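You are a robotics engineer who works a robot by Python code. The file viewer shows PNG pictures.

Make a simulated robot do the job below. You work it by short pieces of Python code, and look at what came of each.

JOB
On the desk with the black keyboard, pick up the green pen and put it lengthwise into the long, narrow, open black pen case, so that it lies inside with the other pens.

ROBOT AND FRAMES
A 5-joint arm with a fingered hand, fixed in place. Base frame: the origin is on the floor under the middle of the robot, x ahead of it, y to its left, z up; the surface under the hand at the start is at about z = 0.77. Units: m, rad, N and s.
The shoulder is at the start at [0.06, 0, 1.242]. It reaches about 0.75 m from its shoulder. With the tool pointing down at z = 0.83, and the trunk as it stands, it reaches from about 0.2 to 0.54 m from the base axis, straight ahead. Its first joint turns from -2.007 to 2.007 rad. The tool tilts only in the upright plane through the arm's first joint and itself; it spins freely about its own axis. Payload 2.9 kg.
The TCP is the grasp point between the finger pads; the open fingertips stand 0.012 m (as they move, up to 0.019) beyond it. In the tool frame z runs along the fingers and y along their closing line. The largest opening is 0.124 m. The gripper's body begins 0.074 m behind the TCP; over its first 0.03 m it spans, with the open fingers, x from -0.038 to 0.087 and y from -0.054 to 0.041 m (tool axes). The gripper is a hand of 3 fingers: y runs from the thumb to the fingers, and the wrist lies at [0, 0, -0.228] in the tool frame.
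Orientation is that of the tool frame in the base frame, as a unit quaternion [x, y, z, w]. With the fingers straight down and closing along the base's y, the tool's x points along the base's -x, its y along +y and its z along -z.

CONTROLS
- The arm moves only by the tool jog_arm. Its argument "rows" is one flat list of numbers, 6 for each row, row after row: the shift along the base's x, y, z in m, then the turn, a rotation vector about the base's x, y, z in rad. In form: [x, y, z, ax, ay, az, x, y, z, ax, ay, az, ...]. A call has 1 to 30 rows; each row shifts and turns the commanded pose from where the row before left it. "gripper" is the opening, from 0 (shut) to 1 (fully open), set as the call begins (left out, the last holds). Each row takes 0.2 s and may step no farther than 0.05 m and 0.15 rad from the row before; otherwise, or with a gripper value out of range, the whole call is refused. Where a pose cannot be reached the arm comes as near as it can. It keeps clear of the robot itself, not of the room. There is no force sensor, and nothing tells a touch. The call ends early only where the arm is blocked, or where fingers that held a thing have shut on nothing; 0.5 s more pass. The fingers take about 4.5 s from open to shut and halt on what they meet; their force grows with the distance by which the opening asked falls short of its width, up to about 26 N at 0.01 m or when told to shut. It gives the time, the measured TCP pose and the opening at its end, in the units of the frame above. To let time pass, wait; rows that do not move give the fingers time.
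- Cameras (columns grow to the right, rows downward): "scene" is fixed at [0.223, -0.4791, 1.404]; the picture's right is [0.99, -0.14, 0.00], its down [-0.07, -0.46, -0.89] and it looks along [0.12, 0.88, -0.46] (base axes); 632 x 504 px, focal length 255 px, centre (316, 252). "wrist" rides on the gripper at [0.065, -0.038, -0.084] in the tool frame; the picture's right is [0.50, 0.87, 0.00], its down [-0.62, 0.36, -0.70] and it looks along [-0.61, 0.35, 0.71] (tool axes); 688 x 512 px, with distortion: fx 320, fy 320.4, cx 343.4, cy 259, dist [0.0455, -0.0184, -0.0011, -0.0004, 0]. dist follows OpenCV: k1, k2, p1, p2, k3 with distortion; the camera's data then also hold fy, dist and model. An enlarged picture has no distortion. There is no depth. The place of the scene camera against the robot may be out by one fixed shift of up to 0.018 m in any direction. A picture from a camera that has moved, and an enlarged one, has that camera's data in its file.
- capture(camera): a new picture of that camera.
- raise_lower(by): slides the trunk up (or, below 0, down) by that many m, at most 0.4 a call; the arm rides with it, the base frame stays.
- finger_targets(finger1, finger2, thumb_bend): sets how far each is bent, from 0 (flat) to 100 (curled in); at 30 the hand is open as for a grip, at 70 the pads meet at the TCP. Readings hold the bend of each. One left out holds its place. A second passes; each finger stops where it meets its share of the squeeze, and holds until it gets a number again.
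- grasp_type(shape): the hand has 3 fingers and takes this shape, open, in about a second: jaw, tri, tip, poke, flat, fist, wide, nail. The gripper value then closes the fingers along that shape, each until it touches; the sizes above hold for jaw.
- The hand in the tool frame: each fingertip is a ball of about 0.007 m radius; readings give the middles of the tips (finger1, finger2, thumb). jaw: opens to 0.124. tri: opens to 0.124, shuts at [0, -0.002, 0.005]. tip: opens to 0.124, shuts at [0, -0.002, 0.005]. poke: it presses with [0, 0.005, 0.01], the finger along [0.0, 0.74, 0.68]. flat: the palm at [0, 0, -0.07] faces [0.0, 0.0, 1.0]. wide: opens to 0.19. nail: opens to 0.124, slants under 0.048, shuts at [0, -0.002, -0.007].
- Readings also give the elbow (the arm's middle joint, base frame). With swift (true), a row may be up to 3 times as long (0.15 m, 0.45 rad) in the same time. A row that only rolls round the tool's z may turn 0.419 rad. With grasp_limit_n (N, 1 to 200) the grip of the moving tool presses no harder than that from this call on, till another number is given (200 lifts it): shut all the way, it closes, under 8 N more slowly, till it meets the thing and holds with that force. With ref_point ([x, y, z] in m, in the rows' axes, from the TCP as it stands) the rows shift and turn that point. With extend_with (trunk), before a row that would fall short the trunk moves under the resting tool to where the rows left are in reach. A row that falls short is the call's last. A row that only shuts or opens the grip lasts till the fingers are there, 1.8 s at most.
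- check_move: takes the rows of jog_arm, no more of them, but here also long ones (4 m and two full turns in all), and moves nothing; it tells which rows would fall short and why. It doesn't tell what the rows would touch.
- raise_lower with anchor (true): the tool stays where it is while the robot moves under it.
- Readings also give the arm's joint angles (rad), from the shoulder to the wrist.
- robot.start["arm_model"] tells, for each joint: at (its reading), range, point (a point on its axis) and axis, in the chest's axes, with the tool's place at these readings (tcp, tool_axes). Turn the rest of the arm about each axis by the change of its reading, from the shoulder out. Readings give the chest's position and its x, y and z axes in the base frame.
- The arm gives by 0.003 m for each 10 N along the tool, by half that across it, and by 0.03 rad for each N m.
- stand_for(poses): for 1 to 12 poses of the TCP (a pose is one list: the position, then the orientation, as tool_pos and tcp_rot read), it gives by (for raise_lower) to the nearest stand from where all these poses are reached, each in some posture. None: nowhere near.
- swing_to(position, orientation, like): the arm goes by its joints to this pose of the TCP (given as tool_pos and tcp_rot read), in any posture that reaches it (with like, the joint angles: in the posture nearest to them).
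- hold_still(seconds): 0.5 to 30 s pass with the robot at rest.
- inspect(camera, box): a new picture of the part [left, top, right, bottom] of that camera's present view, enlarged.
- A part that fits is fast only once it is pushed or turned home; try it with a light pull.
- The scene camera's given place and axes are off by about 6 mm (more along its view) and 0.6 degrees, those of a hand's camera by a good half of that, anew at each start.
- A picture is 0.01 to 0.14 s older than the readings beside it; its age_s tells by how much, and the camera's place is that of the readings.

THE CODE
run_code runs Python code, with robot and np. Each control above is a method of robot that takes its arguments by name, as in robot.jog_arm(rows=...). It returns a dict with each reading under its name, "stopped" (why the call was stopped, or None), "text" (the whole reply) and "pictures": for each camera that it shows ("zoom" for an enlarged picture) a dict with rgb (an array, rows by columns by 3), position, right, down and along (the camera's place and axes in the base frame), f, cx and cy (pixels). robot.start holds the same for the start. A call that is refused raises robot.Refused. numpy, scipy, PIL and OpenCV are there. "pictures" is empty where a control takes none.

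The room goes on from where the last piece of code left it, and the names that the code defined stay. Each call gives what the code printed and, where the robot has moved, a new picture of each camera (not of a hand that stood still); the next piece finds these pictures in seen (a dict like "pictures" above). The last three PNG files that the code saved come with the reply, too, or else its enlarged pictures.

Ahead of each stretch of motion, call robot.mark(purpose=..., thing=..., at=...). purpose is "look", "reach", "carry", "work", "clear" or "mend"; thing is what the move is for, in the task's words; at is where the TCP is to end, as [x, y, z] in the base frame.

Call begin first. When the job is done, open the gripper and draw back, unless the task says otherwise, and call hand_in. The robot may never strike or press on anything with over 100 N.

Request:
begin()

```text
The code runs in /workdir/runs/start0.
time: 0.0
tool_pos: [0.3708, 0.1021, 1.1983]
tcp_rot: [0.0, 1.0, -0.002, 0.0]
grip_width: 0.124
shape: jaw
bend: [30.0, 30.0, 30.0]
fingertips: [[0.059, 0.0341, 0.0058], [-0.059, 0.0342, 0.004], [0.0008, -0.0692, 0.0049]]
joint angles: [-0.312, 0.29, 0.0, 1.822, 0.0, 1.03, -1.258]
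elbow: [0.1712, 0.0345, 1.5158]
trunk travel left (down, up): [-0.783, 0.207]
chest position: [0.0009, 0.0019, 1.2433]
chest axes: [[1.0, 0.0, -0.0003], [0.0, 1.0, -0.0015], [0.0003, 0.0015, 1.0]]
at 0 s; pictures: scene, wrist
```

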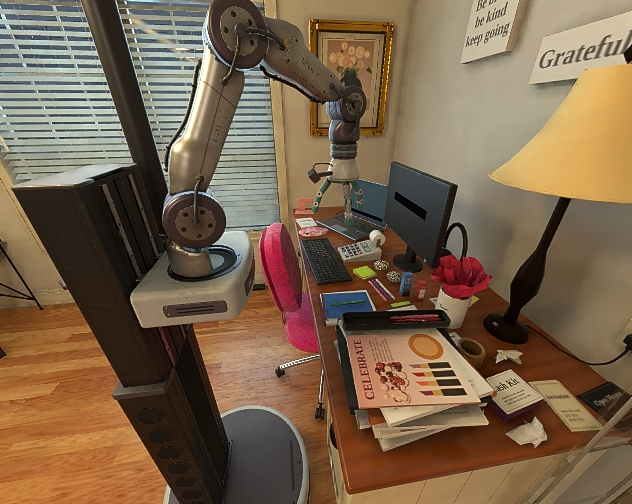

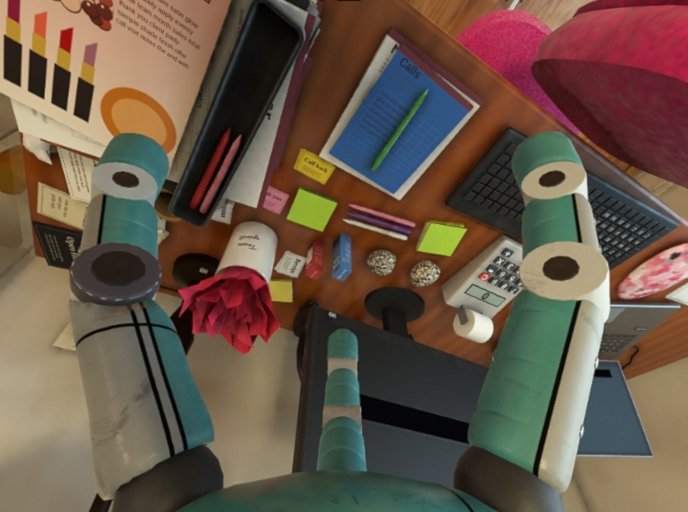

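```python
import json
print({k:v for k,v in robot.start.items() if k not in('pictures','text')})
for k,p in robot.start['pictures'].items():
    print(k,{a:b for a,b in p.items() if a!='rgb'})
from PIL import Image
z1=robot.inspect(camera='scene',box=[305,270,465,370])
z2=robot.inspect(camera='wrist',box=[320,50,480,210])
z3=robot.inspect(camera='wrist',box=[130,0,370,240])
for z in (z1,z2,z3):
    print({a:b for a,b in z['pictures']['zoom'].items() if a!='rgb'}, z['pictures']['zoom']['rgb'].shape)
```

```text
{'stopped': None, 'time': 0.0, 'tool_pos': [0.3708, 0.1021, 1.1983], 'tcp_rot': [0.0, 1.0, -0.002, 0.0], 'grip_width': 0.124, 'shape': 'jaw', 'bend': [30.0, 30.0, 30.0], 'fingertips': [[0.059, 0.0341, 0.0058], [-0.059, 0.0342, 0.004], [0.0008, -0.0692, 0.0049]], 'joint angles': [-0.312, 0.29, 0.0, 1.822, 0.0, 1.03, -1.258], 'elbow': [0.1712, 0.0345, 1.5158], 'trunk travel left (down, up)': [-0.783, 0.207], 'chest position': [0.0009, 0.0019, 1.2433], 'chest axes': [[1.0, 0.0, -0.0003], [0.0, 1.0, -0.0015], [0.0003, 0.0015, 1.0]], 'arm_model': {'at': [-0.31241, 0.28938, 0.0, 1.82143, 0.0, 1.03062, -1.25821], 'range': [[-1.95477, 1.95477], [-0.31416, 2.70526], [0.0, 0.0], [0.03491, 2.56563], [0.0, 0.0], [-2.00713, 2.00713], [-3.00197, 3.00197]], 'point': [[0.0597, -0.0017, -0.0999], [0.0597, -0.0018, 0.0001], [0.0836, 0.0058, 0.0846], [0.1694, 0.0332, 0.2724], [0.2446, 0.0576, 0.2635], [0.3702, 0.0982, 0.1845], [0.3702, 0.0983, 0.1145]], 'axis': [[0.0003, 0.0015, -1.0], [-0.3074, 0.9516, 0.0013], [0.0, 0.0, 0.0], [-0.3074, 0.9516, 0.0013], [0.0, 0.0, 0.0], [-0.3074, 0.9516, 0.0013], [0.0005, 0.0015, -1.0]], 'slides': [False, False, False, False, False, False, False], 'tcp': [0.3703, 0.0986, -0.0437], 'tool_axes': [[-1.0, 0.0001, -0.0005], [0.0001, 1.0, 0.0015], [0.0005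, 0.0015, -1.0]]}}
scene {'position': array([ 0.223 , -0.4791,  1.404 ]), 'right': array([ 0.99  , -0.1409,  0.    ]), 'down': array([-0.0653, -0.4592, -0.8859]), 'along': array([ 0.1248,  0.8771, -0.4638]), 'f': 254.7, 'cx': 316.0, 'cy': 252.0, 'age_s': 0.039}
wrist {'position': array([0.3059, 0.0633, 1.2808]), 'right': array([-5.002e-01,  8.659e-01, -3.000e-04]), 'down': array([0.6182, 0.3573, 0.7001]), 'along': array([ 0.6063,  0.3499, -0.7141]), 'f': 320.0, 'cx': 343.4, 'cy': 259.0, 'fy': 320.4, 'dist': array([ 0.0455, -0.0184, -0.0011, -0.0004,  0.    ]), 'model': 'radial', 'age_s': 0.049}
{'position': array([ 0.223 , -0.4791,  1.404 ]), 'right': array([ 0.99  , -0.1409,  0.    ]), 'down': array([-0.0653, -0.4592, -0.8859]), 'along': array([ 0.1248,  0.8771, -0.4638]), 'f': 1006.2, 'cx': 43.4, 'cy': -16.6, 'age_s': 0.039} (504, 632, 3)
{'position': array([0.3059, 0.0633, 1.2808]), 'right': array([-5.002e-01,  8.659e-01, -3.000e-04]), 'down': array([0.6182, 0.3573, 0.7001]), 'along': array([ 0.6063,  0.3499, -0.7141]), 'f': 1041.6, 'cx': 161.5, 'cy': 667.4, 'age_s': 0.049} (510, 688, 3)
{'position': array([0.3059, 0.0633, 1.2808]), 'right': array([-5.002e-01,  8.659e-01, -3.000e-04]), 'down': array([0.6182, 0.3573, 0.7001]), 'along': array([ 0.6063,  0.3499, -0.7141]), 'f': 696.4, 'cx': 543.2, 'cy': 549.7, 'age_s': 0.049} (510, 688, 3)
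at 0 s; pictures: 002_zoom.png, 003_zoom.png, 004_zoom.png
```

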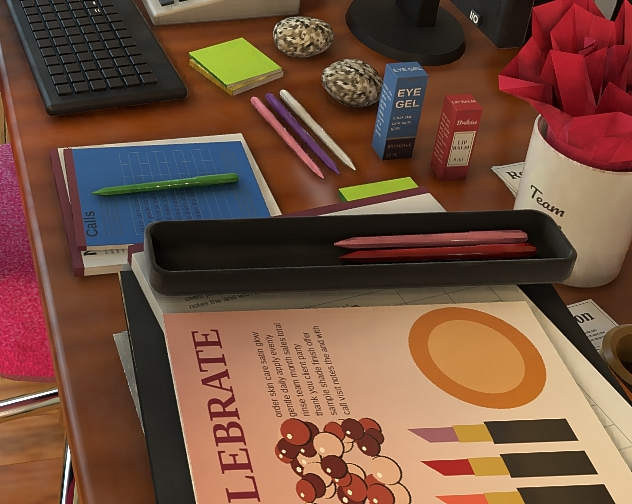

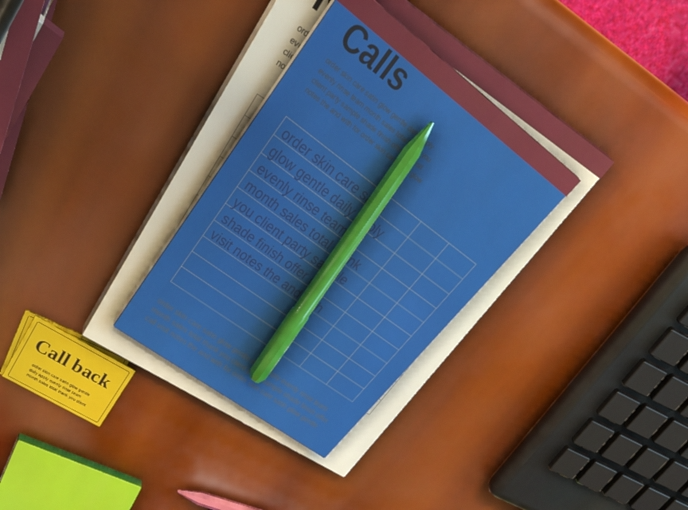

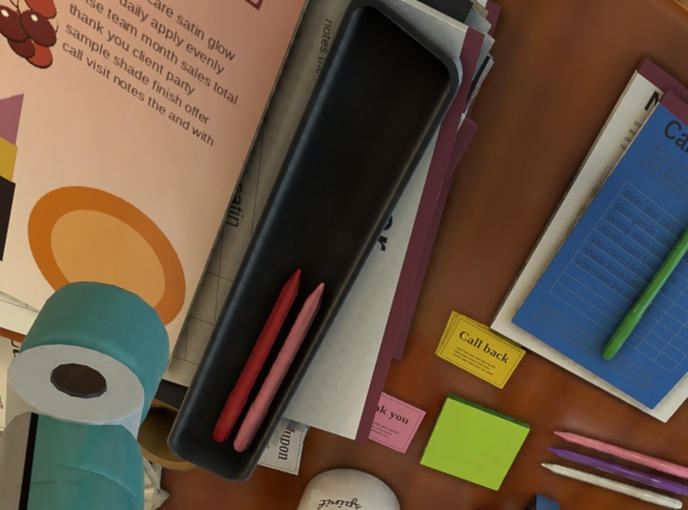

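```python
import cv2
def ray(p,uv):
    u,v=uv
    if 'dist' in p and p.get('dist') is not None:
        K=np.array([[p['f'],0,p['cx']],[0,p.get('fy',p['f']),p['cy']],[0,0,1.]])
        x,y=cv2.undistortPoints(np.array([[[u,v]]],float),K,np.array(p['dist']))[0,0]
    else:
        x=(u-p['cx'])/p['f'];y=(v-p['cy'])/p['f']
    d=np.array(p['along'])+x*np.array(p['right'])+y*np.array(p['down'])
    return np.array(p['position']),d/np.linalg.norm(d)
def tri(*obs):
    A=np.zeros((3,3));b=np.zeros(3);R=[]
    for p,uv in obs:
        o,d=ray(p,uv);M=np.eye(3)-np.outer(d,d);A+=M;b+=M@o;R.append((o,M))
    x=np.linalg.solve(A,b)
    return x.round(4),[round(float(np.linalg.norm(M@(x-o))),4) for o,M in R]
def onz(p,uv,z):
    o,d=ray(p,uv);return (o+d*(z-o[2])/d[2]).round(4)
def proj(p,X):
    d=np.array(X)-p['position']
    c=np.array([d@p['right'],d@p['down'],d@p['along']])
    if 'dist' in p and p.get('dist') is not None:
        K=np.array([[p['f'],0,p['cx']],[0,p.get('fy',p['f']),p['cy']],[0,0,1.]])
        return cv2.projectPoints(c.reshape(1,3),np.zeros(3),np.zeros(3),K,np.array(p['dist']))[0][0,0]
    return np.array([p['cx']+p['f']*c[0]/c[2],p['cy']+p['f']*c[1]/c[2]])
S1,W2,W3=[z['pictures']['zoom'] for z in (z1,z2,z3)]
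print('tip',tri((S1,(93,193)),(W2,(433,123))))
print('end',tri((S1,(238,177)),(W2,(255,379))))
print('blue corner far', tri((S1,(241,140)),(W2,(325,457))))
print('white corner far', tri((S1,(242,133)),(W2,(345,476))))
print('blue/maroon corner', tri((S1,(64,149)),(W2,(580,180))))
print('pink tip',tri((S1,(334,243)),(W3,(323,283))))
print('red tip',tri((S1,(340,257)),(W3,(299,269))))
print('pink end',tri((S1,(527,236)),(W3,(239,449))))
print('pink desk pen tip',tri((S1,(323,178)),(W3,(554,432))))
z4=robot.inspect(camera='scene',box=[335,295,395,343])
z5=robot.inspect(camera='scene',box=[400,295,460,343])
z6=robot.inspect(camera='scene',box=[315,278,375,326])
```

```text
tip (array([0.3716, 0.234 , 0.8071]), [0.0013, 0.0013])
end (array([0.5076, 0.2335, 0.8106]), [0.0004, 0.0004])
blue corner far (array([0.5292, 0.2923, 0.8073]), [0.0003, 0.0003])
white corner far (array([0.5372, 0.3124, 0.8003]), [0.0005, 0.0005])
blue/maroon corner (array([0.357 , 0.3061, 0.8046]), [0.0019, 0.0019])
pink tip (array([0.5081, 0.04  , 0.9036]), [0.0004, 0.0004])
red tip (array([0.5071, 0.0263, 0.9031]), [0.0006, 0.0006])
pink end (array([0.6476, 0.0263, 0.9036]), [0.0011, 0.0011])
pink desk pen tip (array([0.595 , 0.2405, 0.7939]), [0.0001, 0.0001])
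at 0 s; pictures: 005_zoom.png, 006_zoom.png, 007_zoom.png
```

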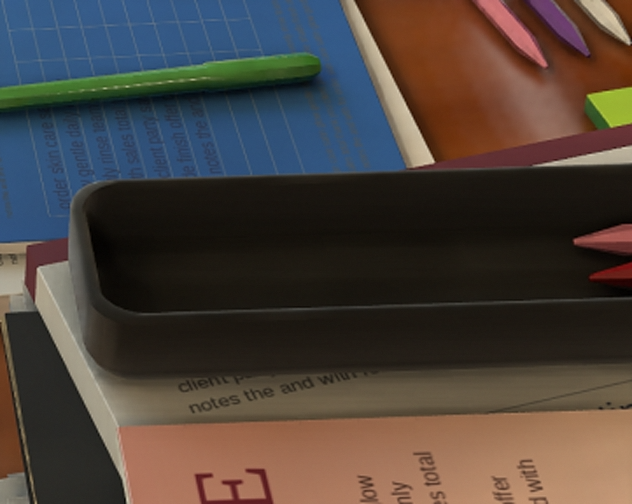

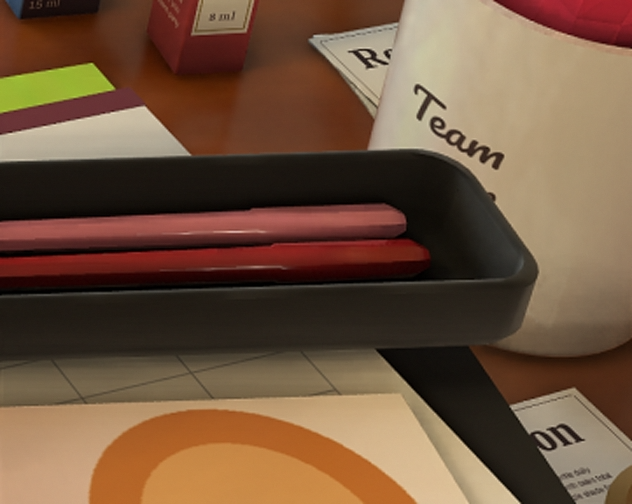

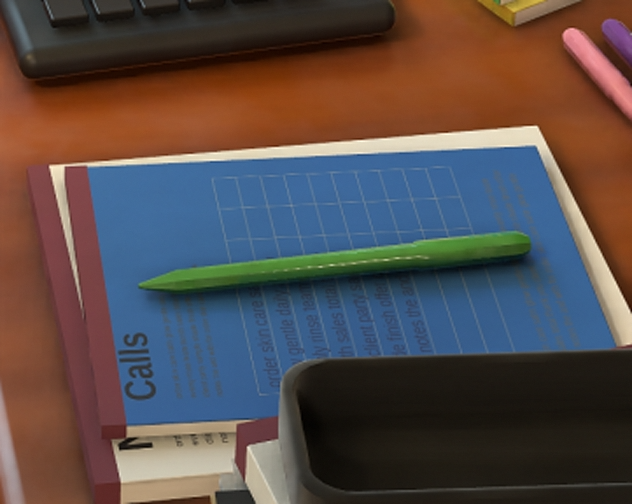

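```python
S4,S5,S6=[z['pictures']['zoom'] for z in (z4,z5,z6)]
print('near -y',tri((S4,(105,308)),(W3,(358,4))))
print('near +y',tri((S4,(84,186)),(W3,(455,62))))
print('far +y',tri((S5,(440,154)),(W3,(243,476))))
print('far -y',tri((S5,(530,274)),(W3,(173,447))))
print('stack corner',tri((S5,(134,91)),(W3,(366,442))))
print('tip',tri((S6,(138,287)),(W2,(433,123))))
print('end',tri((S6,(531,243)),(W2,(255,380))))
print('lip balm bottom',tri((S5,(178,73)),(robot.start['pictures']['wrist'],(308,259))))
r=robot.check_move(rows=[0.07,0.132,-0.28,0,0,0, 0,0,-0.125,0,0,0, 0,0,0.17,0,0,0, 0,-0.19,0,0,0,-0.1, 0,0,-0.06,0,0,0])
print(r['text'])
z7=robot.inspect(camera='wrist',box=[220,0,330,80])
z8=robot.inspect(camera='wrist',box=[150,150,260,235])
```

```text
near -y (array([0.3753, 0.0177, 0.9181]), [0.0037, 0.0037])
near +y (array([0.3765, 0.0603, 0.9203]), [0.0003, 0.0003])
far +y (array([0.6589, 0.035 , 0.9167]), [0.0025, 0.0025])
far -y (array([ 0.6574, -0.0098,  0.9155]), [0.0017, 0.0017])
stack corner (array([0.6071, 0.0983, 0.8946]), [0.0013, 0.0013])
tip (array([0.3709, 0.2346, 0.8055]), [0.0023, 0.0023])
end (array([0.5087, 0.2343, 0.8092]), [0.0003, 0.0003])
lip balm bottom (array([0.7206, 0.2255, 0.8052]), [0.0192, 0.0192])
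every row is in reach
fingertips at the last pose, as now bent (base frame): [[0.385, 0.083, 0.898], [0.503, 0.071, 0.898], [0.434, -0.026, 0.898]]
at 0 s; pictures: scene, wrist, 009_zoom.png, 010_zoom.png
```

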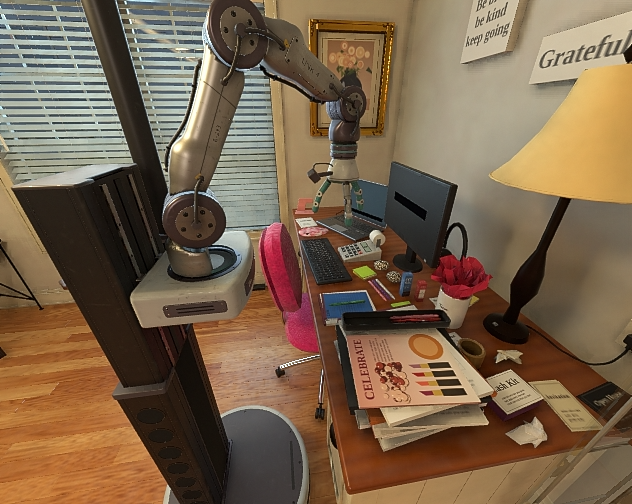

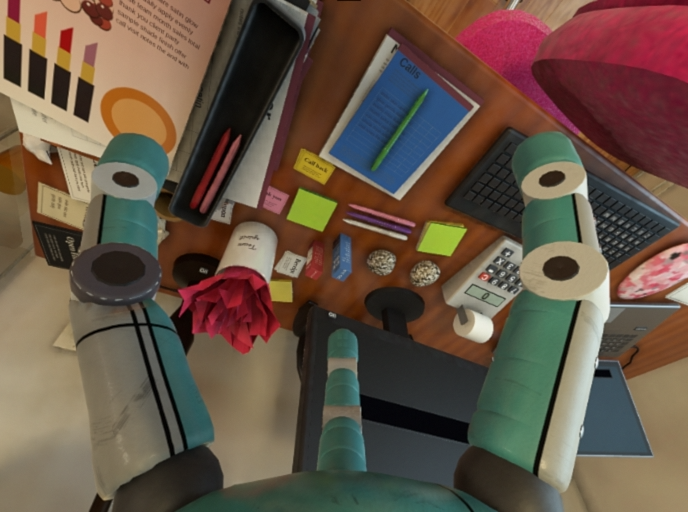

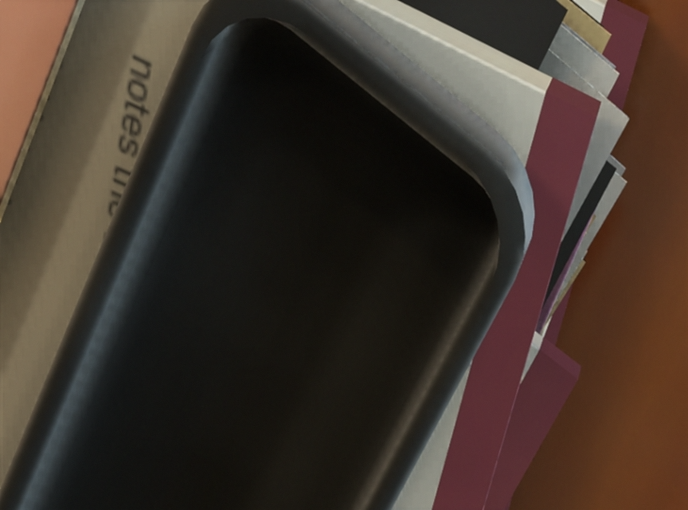

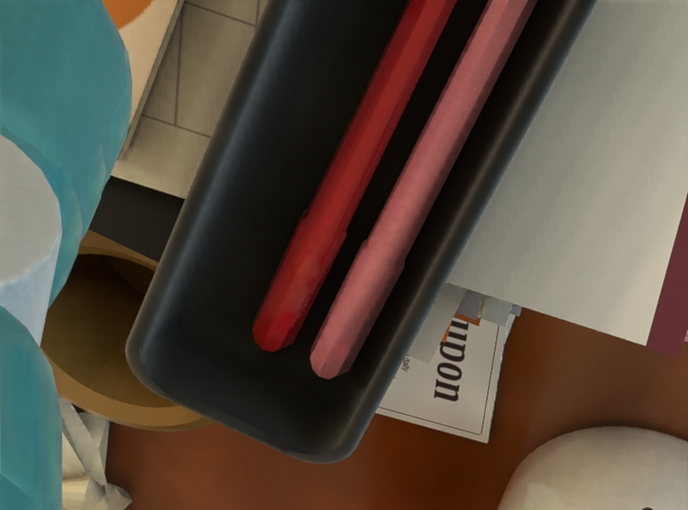

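```python
from scipy.spatial.transform import Rotation as Rot
def ease(n):
    t=np.linspace(0,1,n+1); s=t*t*(3-2*t); return np.diff(s)
def line_rows(d,n,rot=(0,0,0)):
    return [float(v) for w in ease(n) for v in np.r_[np.array(d)*w,np.array(rot)*w]]
cmd=np.array(robot.start['tool_pos'])
tgt=np.array([0.442,0.235,0.875])
robot.mark(purpose='reach',thing='green pen',at=[0.442,0.235,0.81])
r=robot.grasp_type(shape='nail'); print(r['text'])
r=robot.jog_arm(rows=line_rows(tgt-cmd,16),gripper=0.18); cmd=tgt.copy()
print(r['text'])
```

```text
time: 0.9
tool_pos: [0.371, 0.1023, 1.198]
tcp_rot: [0.0, 1.0, -0.002, 0.0]
grip_width: 0.124
shape: nail
bend: [30.0, 30.0, 30.0]
fingertips: [[0.059, 0.0341, 0.0058], [-0.059, 0.0342, 0.004], [0.0008, -0.0692, 0.0049]]
joint angles: [-0.312, 0.291, 0.0, 1.82, 0.0, 1.03, -1.258]
elbow: [0.1735, 0.0346, 1.5162]
trunk travel left (down, up): [-0.783, 0.207]
chest position: [0.0009, 0.0019, 1.2433]
chest axes: [[1.0, 0.0, -0.0003], [0.0, 1.0, -0.0015], [0.0003, 0.0015, 1.0]]
time: 5.1
tool_pos: [0.4416, 0.2335, 0.8746]
tcp_rot: [0.0, 1.0, -0.003, -0.001]
grip_width: 0.0228
shape: nail
bend: [68.0, 68.0, 56.0]
fingertips: [[0.0155, 0.0084, -0.0077], [-0.0158, 0.0089, -0.0066], [0.0005, -0.0179, -0.0064]]
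joint angles: [-0.546, 1.349, 0.0, 1.213, 0.0, 0.581, -1.025]
elbow: [0.3097, 0.1541, 1.2753]
joints allow a turn about the tool's z of: [4.014, -1.92]
trunk travel left (down, up): [-0.783, 0.207]
chest position: [0.0014, 0.0029, 1.2416]
chest axes: [[1.0, 0.0, -0.0009], [0.0, 1.0, -0.0022], [0.0009, 0.0022, 1.0]]
at 5 s; pictures: scene, wrist
```

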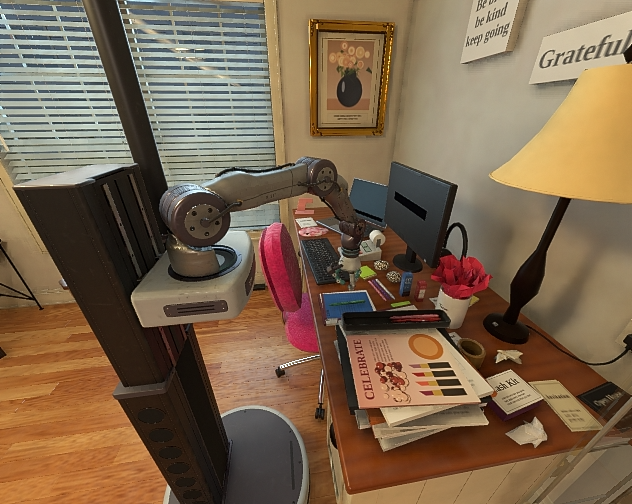

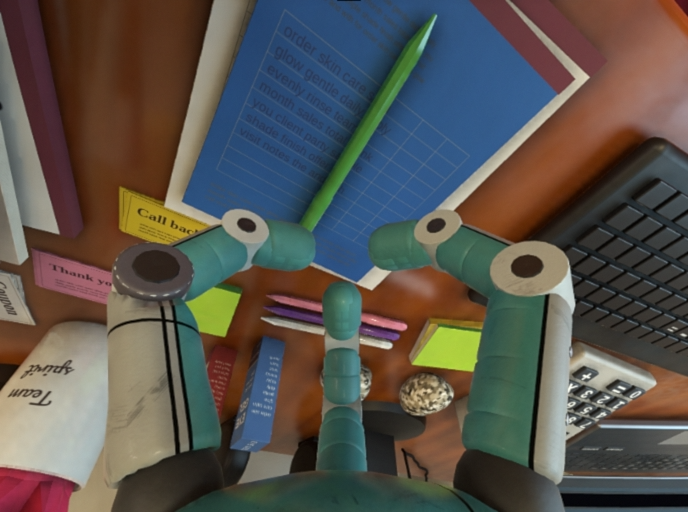

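```python
Wb=seen['wrist']; print({a:b for a,b in Wb.items() if a!='rgb'})
za=robot.inspect(camera='wrist',box=[270,0,610,253]);A=za['pictures']['zoom']
zb=robot.inspect(camera='wrist',box=[160,130,420,324]);B=zb['pictures']['zoom']
zc=robot.inspect(camera='scene',box=[305,245,395,317]);C=zc['pictures']['zoom']
for p in (A,B,C): print(p['f'],p['cx'],p['cy'])
```

```text
{'position': array([0.3756, 0.1953, 0.9576]), 'right': array([-0.5002,  0.8659, -0.0028]), 'down': array([0.6173, 0.3588, 0.7001]), 'along': array([ 0.6073,  0.3485, -0.714 ]), 'f': 320.0, 'cx': 343.4, 'cy': 259.0, 'fy': 320.4, 'dist': array([ 0.0455, -0.0184, -0.0011, -0.0004,  0.    ]), 'model': 'radial', 'age_s': 0.021}
658.6 150.6 519.9
847.6 482.4 338.1
1783.1 78.0 49.0
at 5 s; pictures: 015_zoom.png, 016_zoom.png, 017_zoom.png
```

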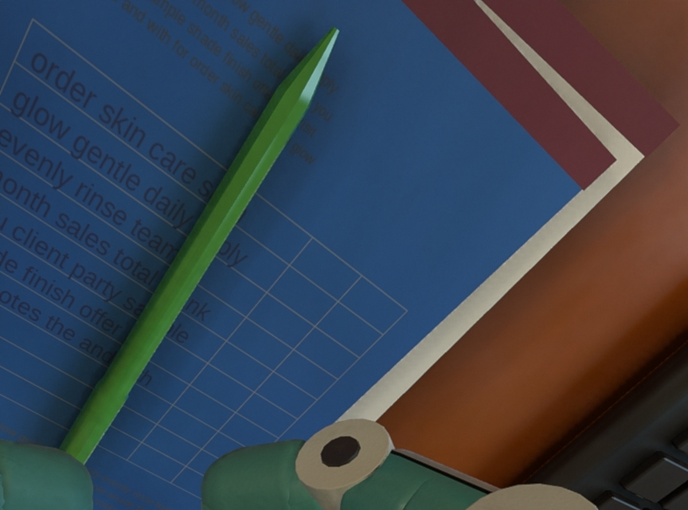

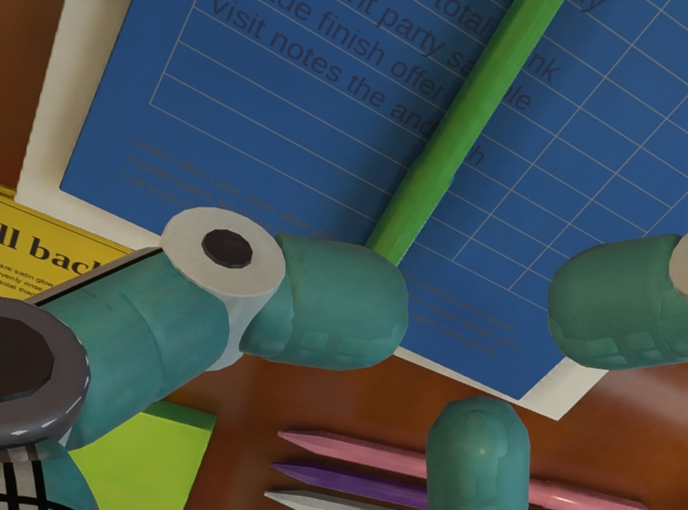

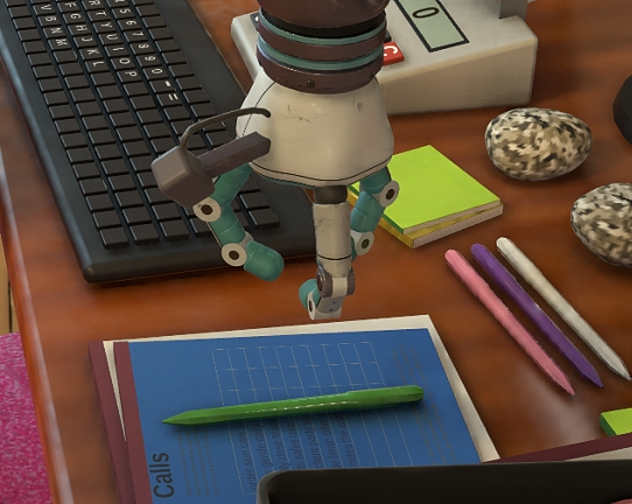

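```python
print('tip',tri((W2,(433,123)),(A,(337,29))))
for n,a,b,c in [('maroon',(580,180),(A,(616,159)),(65,167)),('tab1',(476,264),(A,(407,311)),(212,178)),('tab2',(286,116),(A,(30,19)),None),('tab3',(171,281),(B,(150,104)),None),('blue1',(114,326),(B,(60,189)),None),('blue2',(325,457),(B,(519,401)),(537,146))]:
    print(n,tri((W2,a),b), tri(b,(S6,c)) if c else '')
for z in (0.806,0.81,0.814):
    print(z,[onz(A,uv,z) for uv in [(337,29),(290,103),(190,256),(112,396),(76,452)]])
    print('  width',onz(A,(176,247),z),onz(A,(205,266),z))
# fingertip projection check
R=Rot.from_quat(r['tcp_rot']).as_matrix();P=np.array(r['tool_pos'])
for f in r['fingertips']:
    X=P+R@np.array(f);print(X.round(4),proj(Wb,X),proj(B,X),proj(C,X))
```

```text
tip (array([0.3761, 0.2409, 0.7864]), [0.0005, 0.0005])
maroon (array([0.3618, 0.3186, 0.7798]), [0.0002, 0.0002]) (array([0.3593, 0.3076, 0.8004]), [0.0049, 0.0049])
tab1 (array([0.4162, 0.3038, 0.7798]), [0.0005, 0.0005]) (array([0.4074, 0.2852, 0.8102]), [0.0023, 0.0023])
tab2 (array([0.4066, 0.1839, 0.7857]), [0.0006, 0.0006]) 
tab3 (array([0.4955, 0.178 , 0.7856]), [0.0003, 0.0003]) 
blue1 (array([0.5302, 0.165 , 0.7847]), [0.0001, 0.0001]) 
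blue2 (array([0.5386, 0.302 , 0.7867]), [0.0002, 0.0002]) (array([0.5299, 0.2961, 0.7999]), [0.0031, 0.0031])
0.806 [array([0.3763, 0.2353, 0.806 ]), array([0.3901, 0.2352, 0.806 ]), array([0.4259, 0.2344, 0.806 ]), array([0.4689, 0.2366, 0.806 ]), array([0.4914, 0.2365, 0.806 ])]
  width [0.4258 0.2305 0.806 ] [0.4261 0.2387 0.806 ]
0.81 [array([0.3763, 0.2342, 0.81  ]), array([0.3897, 0.2341, 0.81  ]), array([0.4246, 0.2334, 0.81  ]), array([0.4665, 0.2355, 0.81  ]), array([0.4884, 0.2354, 0.81  ])]
  width [0.4244 0.2296 0.81  ] [0.4248 0.2375 0.81  ]
0.814 [array([0.3763, 0.2332, 0.814 ]), array([0.3893, 0.2331, 0.814 ]), array([0.4232, 0.2323, 0.814 ]), array([0.464 , 0.2344, 0.814 ]), array([0.4853, 0.2343, 0.814 ])]
  width [0.4231 0.2287 0.814 ] [0.4235 0.2364 0.814 ]
[0.4261 0.2419 0.8823] [392.17351953 243.66691142] [611.45166702 297.60668356] [275.16382329 282.49896458]
[0.4574 0.2424 0.8811] [343.6878562  295.81787067] [483.16667073 435.47840276] [335.03687226 278.80010512]
[0.4411 0.2156 0.8811] [296.21295673 240.61386716] [357.5925389  289.55022813] [317.43159186 312.6091974 ]
at 5 s; pictures: none, as the robot has not moved
```

```python
from scipy.optimize import least_squares
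W0=robot.start['pictures']['wrist']
R0=Rot.from_quat(robot.start['tcp_rot']).as_matrix()
Rb=R.copy();Pb=P.copy();tips_b=[Pb+Rb@np.array(f) for f in r['fingertips']]
W7,W8=z7['pictures']['zoom'],z8['pictures']['zoom']
for p in (W0,W2,W3,W7,W8): p['_k']='w';p['_R']=R0
for p in (Wb,A,B): p['_k']='w';p['_R']=Rb
for p in (S1,S4,S5,S6,C): p['_k']='s'
def corr(p,x):
    q=dict(p)
    if p['_k']=='w':
        dt=p['_R']@x[0:3];dR=Rot.from_rotvec(p['_R']@x[3:6]).as_matrix()
    else:
        dt=x[6:9];dR=Rot.from_rotvec(x[9:12]).as_matrix()
    q['position']=p['position']+dt
    for k in('right','down','along'): q[k]=dR@p[k]
    return q
pts={
'tip':[(W2,(433,123)),(A,(337,29)),(S6,(138,287))],
'maroon':[(W2,(580,180)),(A,(616,159)),(S6,(65,167))],
'mar2':[(W2,(566,195)),(A,(584,190)),(S6,(88,166))],
'tab1':[(W2,(476,264)),(A,(407,311)),(S6,(212,178))],
'tab2':[(W2,(286,116)),(A,(30,19))],
'tab3':[(W2,(171,281)),(B,(150,104))],
'tab4':[(W2,(354,401)),(B,(548,313)),(S6,(453,166))],
'blue1':[(W2,(114,326)),(B,(60,189))],
'blue2':[(W2,(325,457)),(B,(519,401)),(S6,(537,146))],
'white2':[(W2,(345,476)),(B,(558,420)),(S6,(538,126))],
'wm':[(W2,(599,178)),(A,(644,156)),(S6,(49,165))],
'wm2':[(W2,(613,163)),(A,(680,125)),(S6,(27,166))],
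'pinkd':[(W2,(177,491)),(B,(278,433)),(S1,(323,178))],
'purp':[(W3,(548,449)),(B,(272,465)),(S1,(340,175))],
'whit':[(W3,(541,464)),(B,(264,493)),(S1,(355,170))],
'end':[(W2,(255,380)),(S6,(531,243))],
'pinktip':[(S4,(573,241)),(W3,(323,283))],
'redtip':[(S4,(589,277)),(W3,(299,269))],
'pinkend':[(S5,(405,219)),(W8,(326,371))],
'redend':[(S5,(430,257)),(W8,(270,343))],
'stackc':[(S5,(134,91)),(W3,(366,442))],
}
del pts['tab4'][1]
flat=['maroon','mar2','tab1','tab2','tab3','tab4','blue1','blue2']
known=[(tips_b[0],B,(612,303),8),(tips_b[1],B,(478,447),8),(tips_b[2],B,(350,305),8),(tips_b[0],C,(269,267),4)]
def BA(verbose=True):
    names=list(pts)
    x0=np.r_[np.zeros(12),np.concatenate([tri(*pts[n])[0] for n in names])]
    def res(x):
        out=[x[0:3]/0.0025,x[3:6]/0.005,x[6:9]/0.011,x[9:12]/0.008]
        X=x[12:].reshape(-1,3);cache={}
        def cc(p):
            if id(p) not in cache: cache[id(p)]=corr(p,x)
            return cache[id(p)]
        for n,Xi in zip(names,X):
            for p,uv in pts[n]: out.append((proj(cc(p),Xi)-uv)/1.5)
        for Xk,p,uv,s in known: out.append((proj(cc(p),Xk)-uv)/s)
        zs=np.array([X[names.index(n),2] for n in flat]);out.append((zs-zs.mean())/0.0004)
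        return np.concatenate(out)
    s=least_squares(res,x0,x_scale=0.001,loss='soft_l1')
    cov=np.linalg.inv(s.jac.T@s.jac);sd=np.sqrt(np.diag(cov))
    if verbose:
        print('cost',s.cost,len(s.fun));print(s.x[:12].round(4));print(sd[:12].round(4))
        for i,n in enumerate(names): print(n,s.x[12+3*i:15+3*i].round(4),sd[12+3*i:15+3*i].round(4),[(proj(corr(p,s.x),s.x[12+3*i:15+3*i])-uv).round(1).tolist() for p,uv in pts[n]])
    return s.x[:12],dict(zip(names,s.x[12:].reshape(-1,3)))
cx,PT=BA()
zs=np.mean([PT[n][2] for n in flat]);print('surface',zs)
Ac=corr(A,cx)
print([onz(Ac,uv,zs+0.0045) for uv in [(337,29),(290,103),(190,256),(112,396),(76,452)]])
```

```text
cost 7.462191362461947 134
[ 0.002   0.      0.0002  0.0012 -0.0021  0.0021  0.0068 -0.0033 -0.0064
 -0.0034  0.0033  0.0012]
[0.0015 0.001  0.0016 0.0012 0.0019 0.0042 0.0042 0.0051 0.0036 0.005
 0.0035 0.0047]
tip [0.3748 0.24   0.7872] [0.0015 0.0012 0.0021] [[-0.0, -0.9], [0.0, 0.2], [0.2, -0.2]]
maroon [0.3609 0.3156 0.7838] [0.0015 0.0013 0.0018] [[-0.1, 0.1], [0.0, 0.0], [-0.2, 0.0]]
mar2 [0.3691 0.3151 0.7838] [0.0016 0.0013 0.0018] [[-0.2, 0.8], [-0.3, -0.1], [-1.1, -0.1]]
tab1 [0.4142 0.301  0.7838] [0.0016 0.0012 0.0018] [[0.0, -0.1], [0.4, -0.1], [0.6, 0.2]]
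tab2 [0.4058 0.1835 0.7838] [0.0016 0.001  0.0018] [[-0.5, 0.3], [0.2, -0.2]]
tab3 [0.4953 0.1775 0.7838] [0.0017 0.001  0.0018] [[0.2, 0.3], [-0.1, -0.1]]
tab4 [0.5043 0.2954 0.7838] [0.0018 0.0014 0.0018] [[-1.0, 1.5], [-1.2, 0.2]]
blue1 [0.5297 0.1643 0.7838] [0.0018 0.0011 0.0018] [[0.4, -0.2], [-0.2, 0.2]]
blue2 [0.5398 0.3029 0.7838] [0.0017 0.0012 0.0018] [[0.1, 0.6], [-0.1, -0.5], [-0.0, -0.1]]
white2 [0.5471 0.3227 0.7779] [0.0019 0.0015 0.0021] [[-0.5, 0.1], [0.2, -0.1], [-0.0, -0.1]]
wm [0.3565 0.3254 0.7777] [0.0016 0.0017 0.0023] [[-0.6, -0.2], [0.6, 0.3], [0.3, 0.5]]
wm2 [0.3482 0.3261 0.7779] [0.0016 0.0016 0.0022] [[0.3, -0.7], [-0.1, 0.1], [0.3, -0.2]]
pinkd [0.606  0.2469 0.7733] [0.0023 0.0013 0.0023] [[1.2, -0.6], [-0.2, 0.3], [1.0, 0.5]]
purp [0.625  0.2516 0.7725] [0.0025 0.0014 0.0023] [[0.1, -0.6], [0.0, -0.1], [0.7, -0.7]]
whit [0.6416 0.2547 0.7735] [0.0025 0.0015 0.0023] [[0.9, -0.7], [-0.1, 0.1], [0.7, -0.1]]
end [0.5168 0.2404 0.7898] [0.0018 0.0017 0.0024] [[-0.0, 0.0], [-0.0, 0.0]]
pinktip [0.514  0.0383 0.8904] [0.0021 0.0013 0.0027] [[0.4, -0.2], [0.4, -0.9]]
redtip [0.5126 0.0242 0.8908] [0.0022 0.0013 0.0027] [[0.4, -0.2], [0.5, -1.0]]
pinkend [0.655  0.0242 0.8926] [0.0025 0.0014 0.0026] [[-0.2, 0.2], [-0.1, 0.3]]
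redend [0.6541 0.0103 0.8918] [0.0025 0.0014 0.0026] [[-0.2, 0.2], [-0.1, 0.3]]
stackc [0.6157 0.0984 0.8814] [0.0024 0.0017 0.0027] [[-0.2, 0.2], [-0.3, 0.7]]
surface 0.7837998601906269
[array([0.3748, 0.2397, 0.7883]), array([0.3902, 0.2396, 0.7883]), array([0.4302, 0.2386, 0.7883]), array([0.4782, 0.241 , 0.7883]), array([0.5034, 0.2408, 0.7883])]
at 5 s; pictures: none, as the robot has not moved
```

```python
Wbc,Cc,Bc=corr(Wb,cx),corr(C,cx),corr(B,cx)
def green_mask(rgb):
    h=cv2.cvtColor(np.ascontiguousarray(rgb),cv2.COLOR_RGB2HSV)
    return (h[...,0]>38)&(h[...,0]<72)&(h[...,1]>90)&(h[...,2]>30)
def ortho(p,x0,x1,y0,y1,z,res=0.0003):
    xs=np.arange(x0,x1,res);ys=np.arange(y1,y0,-res)
    X,Y=np.meshgrid(xs,ys);d=np.stack([X,Y,np.full_like(X,z)],-1)-p['position']
    a=d@p['right']/(d@p['along']);b=d@p['down']/(d@p['along'])
    if p.get('dist') is not None:
        k1,k2,p1,p2,k3=p['dist'];r2=a*a+b*b;k=1+k1*r2+k2*r2*r2
        a,b=a*k+2*p1*a*b+p2*(r2+2*a*a),b*k+p1*(r2+2*b*b)+2*p2*a*b
    return cv2.remap(np.ascontiguousarray(p['rgb']),(p['cx']+p['f']*a).astype('f'),(p['cy']+p.get('fy',p['f'])*b).astype('f'),cv2.INTER_LINEAR),xs,ys
im,xs,ys=ortho(Ac,0.36,0.54,0.2,0.28,zs+0.0045,0.0002)
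m=green_mask(im)
for x in np.arange(0.38,0.51,0.01):
    j=np.argmin(abs(xs-x));yy=ys[m[:,j]]
    if len(yy):print(round(x,3),round((yy.max()+yy.min())/2,4),round(yy.max()-yy.min(),4))
Image.fromarray(im).save('o.png')
for n,a,b in [('f1 distal',(436,225),(234,254)),('f1 mid',(526,265),(206,210))]:
    X,e=tri((Wbc,a),(Cc,b));print(n,(Rb.T@(X-Pb)).round(4),e)
# thumb joints on plane x_tool=+0.008
for n,uv in [('th distal',(246,225)),('th mid',(155,265))]:
    o,d=ray(Wbc,uv);o=Rb.T@(o-Pb);d=Rb.T@d
    print(n,[(o+d*(xx-o[0])/d[0]).round(4) for xx in (0.008,0.010,0.012)])
zd=robot.inspect(camera='scene',box=[325,255,370,297])
```

```text
0.38 0.2387 0.0022
0.39 0.2393 0.0078
0.4 0.2395 0.0082
0.41 0.2396 0.008
0.42 0.2397 0.0082
0.43 0.2398 0.0084
0.44 0.2398 0.0084
0.45 0.2399 0.0086
0.46 0.24 0.0084
0.47 0.24 0.0088
0.48 0.2402 0.0096
0.49 0.2402 0.0096
0.5 0.2402 0.0092
f1 distal [ 0.0311  0.0129 -0.0108] [0.0003, 0.0003]
f1 mid [ 0.0446  0.02   -0.0341] [0.0001, 0.0001]
th distal [array([ 0.008 , -0.0343, -0.0148]), array([ 0.01  , -0.0344, -0.017 ]), array([ 0.012 , -0.0346, -0.0193])]
th mid [array([ 0.008 , -0.0483, -0.0365]), array([ 0.01 , -0.048, -0.038]), array([ 0.012 , -0.0477, -0.0396])]
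at 5 s; pictures: o.png
```

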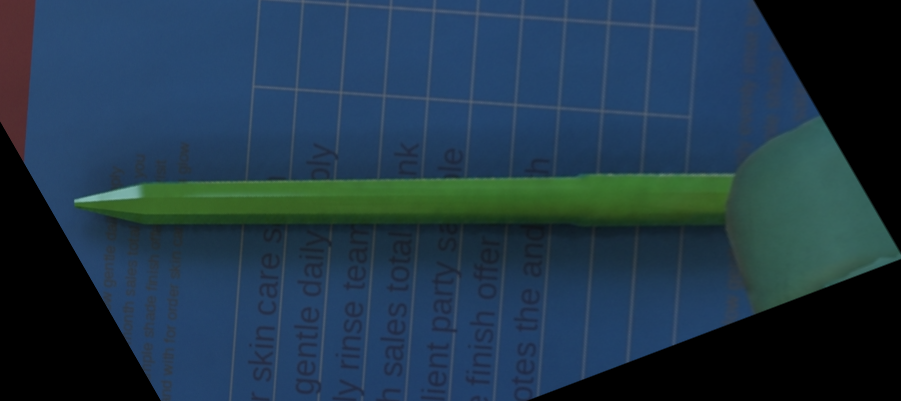

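```python
robot.mark(purpose='reach',thing='green pen',at=[0.448,0.244,0.784])
d=np.array([0.448,0.2442,0.791])-np.array(r['tool_pos'])
r=robot.jog_arm(rows=line_rows(d,8,rot=(0,0,0.007)),gripper=0.24)
print(r['text'])
ze=robot.inspect(camera='wrist',box=[190,130,500,360]);E=ze['pictures']['zoom']
zf=robot.inspect(camera='scene',box=[315,270,385,326]);F=zf['pictures']['zoom']
```

```text
time: 7.2
tool_pos: [0.4487, 0.244, 0.7908]
tcp_rot: [-0.005, 1.0, -0.003, -0.003]
grip_width: 0.0292
shape: nail
bend: [65.0, 65.0, 53.0]
fingertips: [[0.0187, 0.0119, -0.0063], [-0.019, 0.0115, -0.0076], [-0.0004, -0.0226, -0.0076]]
joint angles: [-0.559, 1.696, 0.0, 0.75, 0.0, 0.7, -1.021]
elbow: [0.3016, 0.1526, 1.1739]
joints allow a turn about the tool's z of: [4.014, -1.92]
trunk travel left (down, up): [-0.783, 0.207]
chest position: [0.0014, 0.003, 1.2416]
chest axes: [[1.0, 0.0, -0.0009], [0.0, 1.0, -0.0023], [0.0009, 0.0023, 1.0]]
at 7 s; pictures: scene, wrist, 020_zoom.png, 021_zoom.png
```

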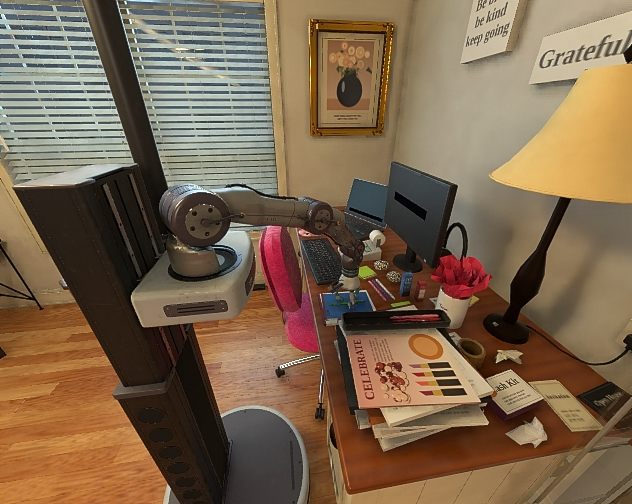

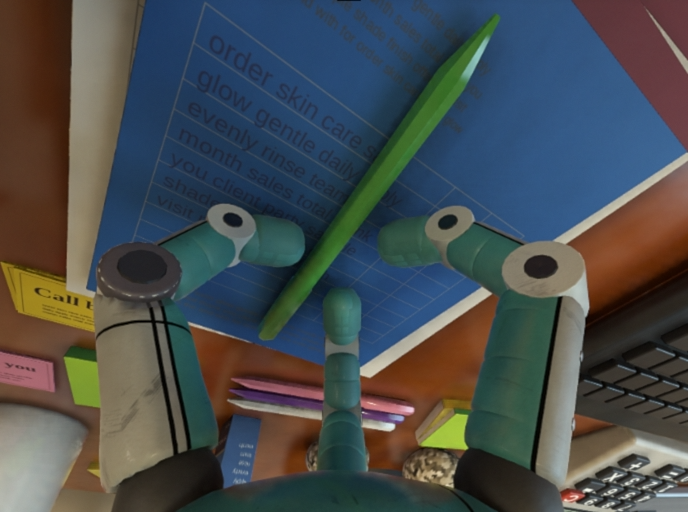

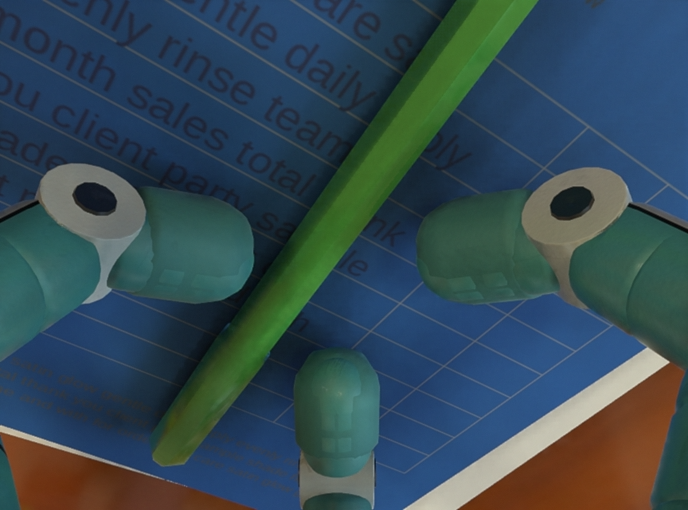

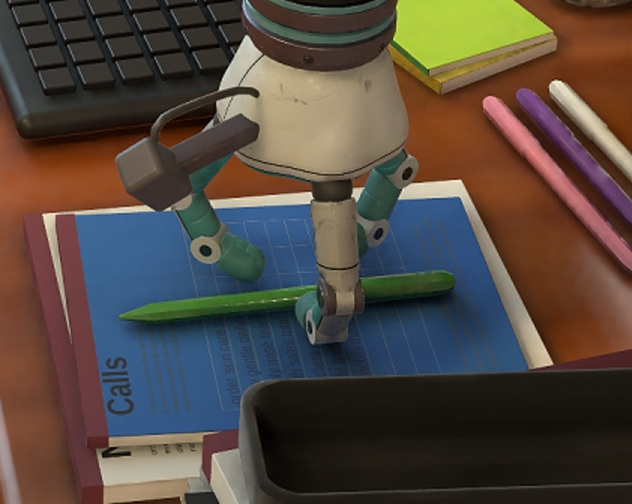

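```python
Wc=seen['wrist'];Rc=Rot.from_quat(r['tcp_rot']).as_matrix();Pc=np.array(r['tool_pos'])
for p in (Wc,E): p['_k']='w';p['_R']=Rc
F['_k']='s'
pts['tip']+= [(Wc,(498,15)),(F,(119,317))]
pts['tab2']+=[(Wc,(205,3))]
pts['tab4']+=[(E,(404,473))]
pts['end']+=[(E,(168,455))]
pts['white2']+=[(Wc,(370,378))]
pts['pinkd']+=[(Wc,(230,379))]
tips_c=[Pc+Rc@np.array(f) for f in r['fingertips']]
known+=[(tips_c[0],F,(248,263),4)]
cx,PT=BA()
zs=np.mean([PT[n][2] for n in flat]);print('surface',zs)
print([ (Rc.T@(PT[n]-Pc)).round(4) for n in('tip','end')])
print([proj(corr(F,cx),t).round() for t in tips_c],[proj(corr(E,cx),t).round() for t in tips_c])
```

```text
cost 10.189037095760732 150
[ 0.0027 -0.0002 -0.0003  0.0009 -0.002   0.0021  0.0058 -0.0018 -0.0058
 -0.0044  0.0028  0.0009]
[0.0013 0.001  0.0014 0.0011 0.0017 0.004  0.0039 0.0045 0.0033 0.0046
 0.0034 0.0044]
tip [0.3741 0.2396 0.7885] [0.0013 0.0011 0.0017] [[-0.0, -0.8], [0.4, 0.0], [0.3, -0.7], [-0.6, 0.1], [-0.4, 0.4]]
maroon [0.3602 0.3151 0.7848] [0.0013 0.0012 0.0015] [[-0.5, 0.1], [0.2, 0.0], [-0.1, 0.1]]
mar2 [0.3685 0.3147 0.7848] [0.0013 0.0012 0.0015] [[-0.5, 0.7], [-0.2, -0.1], [-1.1, -0.1]]
tab1 [0.4134 0.3005 0.7848] [0.0014 0.0011 0.0015] [[-0.1, -0.2], [0.5, -0.0], [0.6, 0.3]]
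tab2 [0.4051 0.1834 0.7847] [0.0014 0.001  0.0015] [[-0.2, 0.5], [0.8, 0.1], [-0.7, -0.3]]
tab3 [0.4944 0.1773 0.7848] [0.0015 0.001  0.0015] [[0.4, 0.1], [-0.2, 0.0]]
tab4 [0.5037 0.2946 0.7849] [0.0015 0.0012 0.0015] [[-1.7, 1.6], [-0.3, 0.4], [0.6, -0.5]]
blue1 [0.5286 0.1642 0.7847] [0.0016 0.001  0.0015] [[0.7, -0.4], [-0.3, 0.3]]
blue2 [0.5388 0.3025 0.7848] [0.0015 0.0012 0.0015] [[0.1, 0.3], [-0.1, -0.2], [-0.1, -0.0]]
white2 [0.546  0.322  0.7792] [0.0016 0.0014 0.0018] [[-0.6, -0.2], [-0.1, 0.4], [-0.2, -0.3], [0.5, -1.2]]
wm [0.3559 0.325  0.7785] [0.0014 0.0017 0.0021] [[-0.8, -0.2], [0.7, 0.3], [0.3, 0.6]]
wm2 [0.3476 0.3257 0.7787] [0.0014 0.0015 0.0019] [[0.1, -0.7], [0.1, 0.2], [0.3, -0.0]]
pinkd [0.6045 0.2463 0.7747] [0.002  0.0013 0.0019] [[1.3, -1.1], [-0.9, 0.8], [0.8, 0.4], [1.2, -0.4]]
purp [0.624  0.2513 0.7733] [0.0023 0.0014 0.0021] [[0.2, -0.8], [0.0, -0.0], [0.7, -0.5]]
whit [0.6405 0.2544 0.7743] [0.0024 0.0014 0.0021] [[0.9, -0.9], [-0.1, 0.2], [0.7, 0.1]]
end [0.5161 0.2406 0.7907] [0.0015 0.0011 0.0015] [[0.5, 0.5], [0.1, -0.5], [-0.3, -0.5]]
pinktip [0.5128 0.0382 0.8918] [0.0018 0.0013 0.0023] [[0.4, -0.2], [0.4, -0.9]]
redtip [0.5114 0.0241 0.8921] [0.0018 0.0013 0.0024] [[0.4, -0.2], [0.5, -1.1]]
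pinkend [0.6536 0.0241 0.8939] [0.0021 0.0013 0.0022] [[-0.3, 0.2], [-0.1, 0.3]]
redend [0.6526 0.0102 0.8931] [0.0021 0.0014 0.0022] [[-0.3, 0.2], [-0.1, 0.3]]
stackc [0.6144 0.0982 0.8827] [0.002  0.0016 0.0023] [[-0.2, 0.2], [-0.2, 0.6]]
surface 0.7847925466784146
[array([ 0.0747, -0.0036,  0.0027]), array([-0.0673, -0.0041, -0.0003])]
[array([245., 263.]), array([333., 253.]), array([312., 310.])] [array([471., 242.]), array([340., 385.]), array([199., 245.])]
at 7 s; pictures: none, as the robot has not moved
```

```python
r=robot.jog_arm(rows=[0,0,-0.003,0,0,0, 0,0,-0.0025,0,0,0, 0,0,-0.0013,0,0,0]);print(r['text'])
r=robot.jog_arm(rows=[0]*6,gripper=0,grasp_limit_n=5);print(r['text'])
ze=robot.inspect(camera='wrist',box=[190,130,500,360])
zf=robot.inspect(camera='scene',box=[315,270,385,326])
```

```text
time: 7.9
tool_pos: [0.4488, 0.2449, 0.7857]
tcp_rot: [-0.005, 1.0, -0.002, -0.002]
grip_width: 0.0298
shape: nail
bend: [65.0, 65.0, 53.0]
fingertips: [[0.0187, 0.0119, -0.0063], [-0.019, 0.0115, -0.0076], [-0.0004, -0.0226, -0.0076]]
joint angles: [-0.56, 1.726, 0.0, 0.703, 0.0, 0.716, -1.019]
elbow: [0.3044, 0.1513, 1.165]
joints allow a turn about the tool's z of: [4.014, -1.92]
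trunk travel left (down, up): [-0.783, 0.207]
chest position: [0.0013, 0.0029, 1.2416]
chest axes: [[1.0, 0.0, -0.0009], [0.0, 1.0, -0.0022], [0.0009, 0.0022, 1.0]]
time: 9.6
tool_pos: [0.4488, 0.2448, 0.7857]
tcp_rot: [-0.005, 1.0, -0.002, -0.002]
grip_width: 0.0085
shape: nail
bend: [75.0, 75.0, 57.0]
fingertips: [[0.0062, 0.003, -0.0088], [-0.0063, 0.0025, -0.0067], [0.0004, -0.015, -0.0071]]
joint angles: [-0.56, 1.726, 0.0, 0.705, 0.0, 0.714, -1.019]
elbow: [0.3039, 0.1493, 1.1653]
joints allow a turn about the tool's z of: [4.014, -1.92]
trunk travel left (down, up): [-0.783, 0.207]
chest position: [0.0013, 0.0029, 1.2415]
chest axes: [[1.0, 0.0, -0.0009], [0.0, 1.0, -0.0022], [0.0009, 0.0022, 1.0]]
at 10 s; pictures: scene, wrist, 025_zoom.png, 026_zoom.png
```

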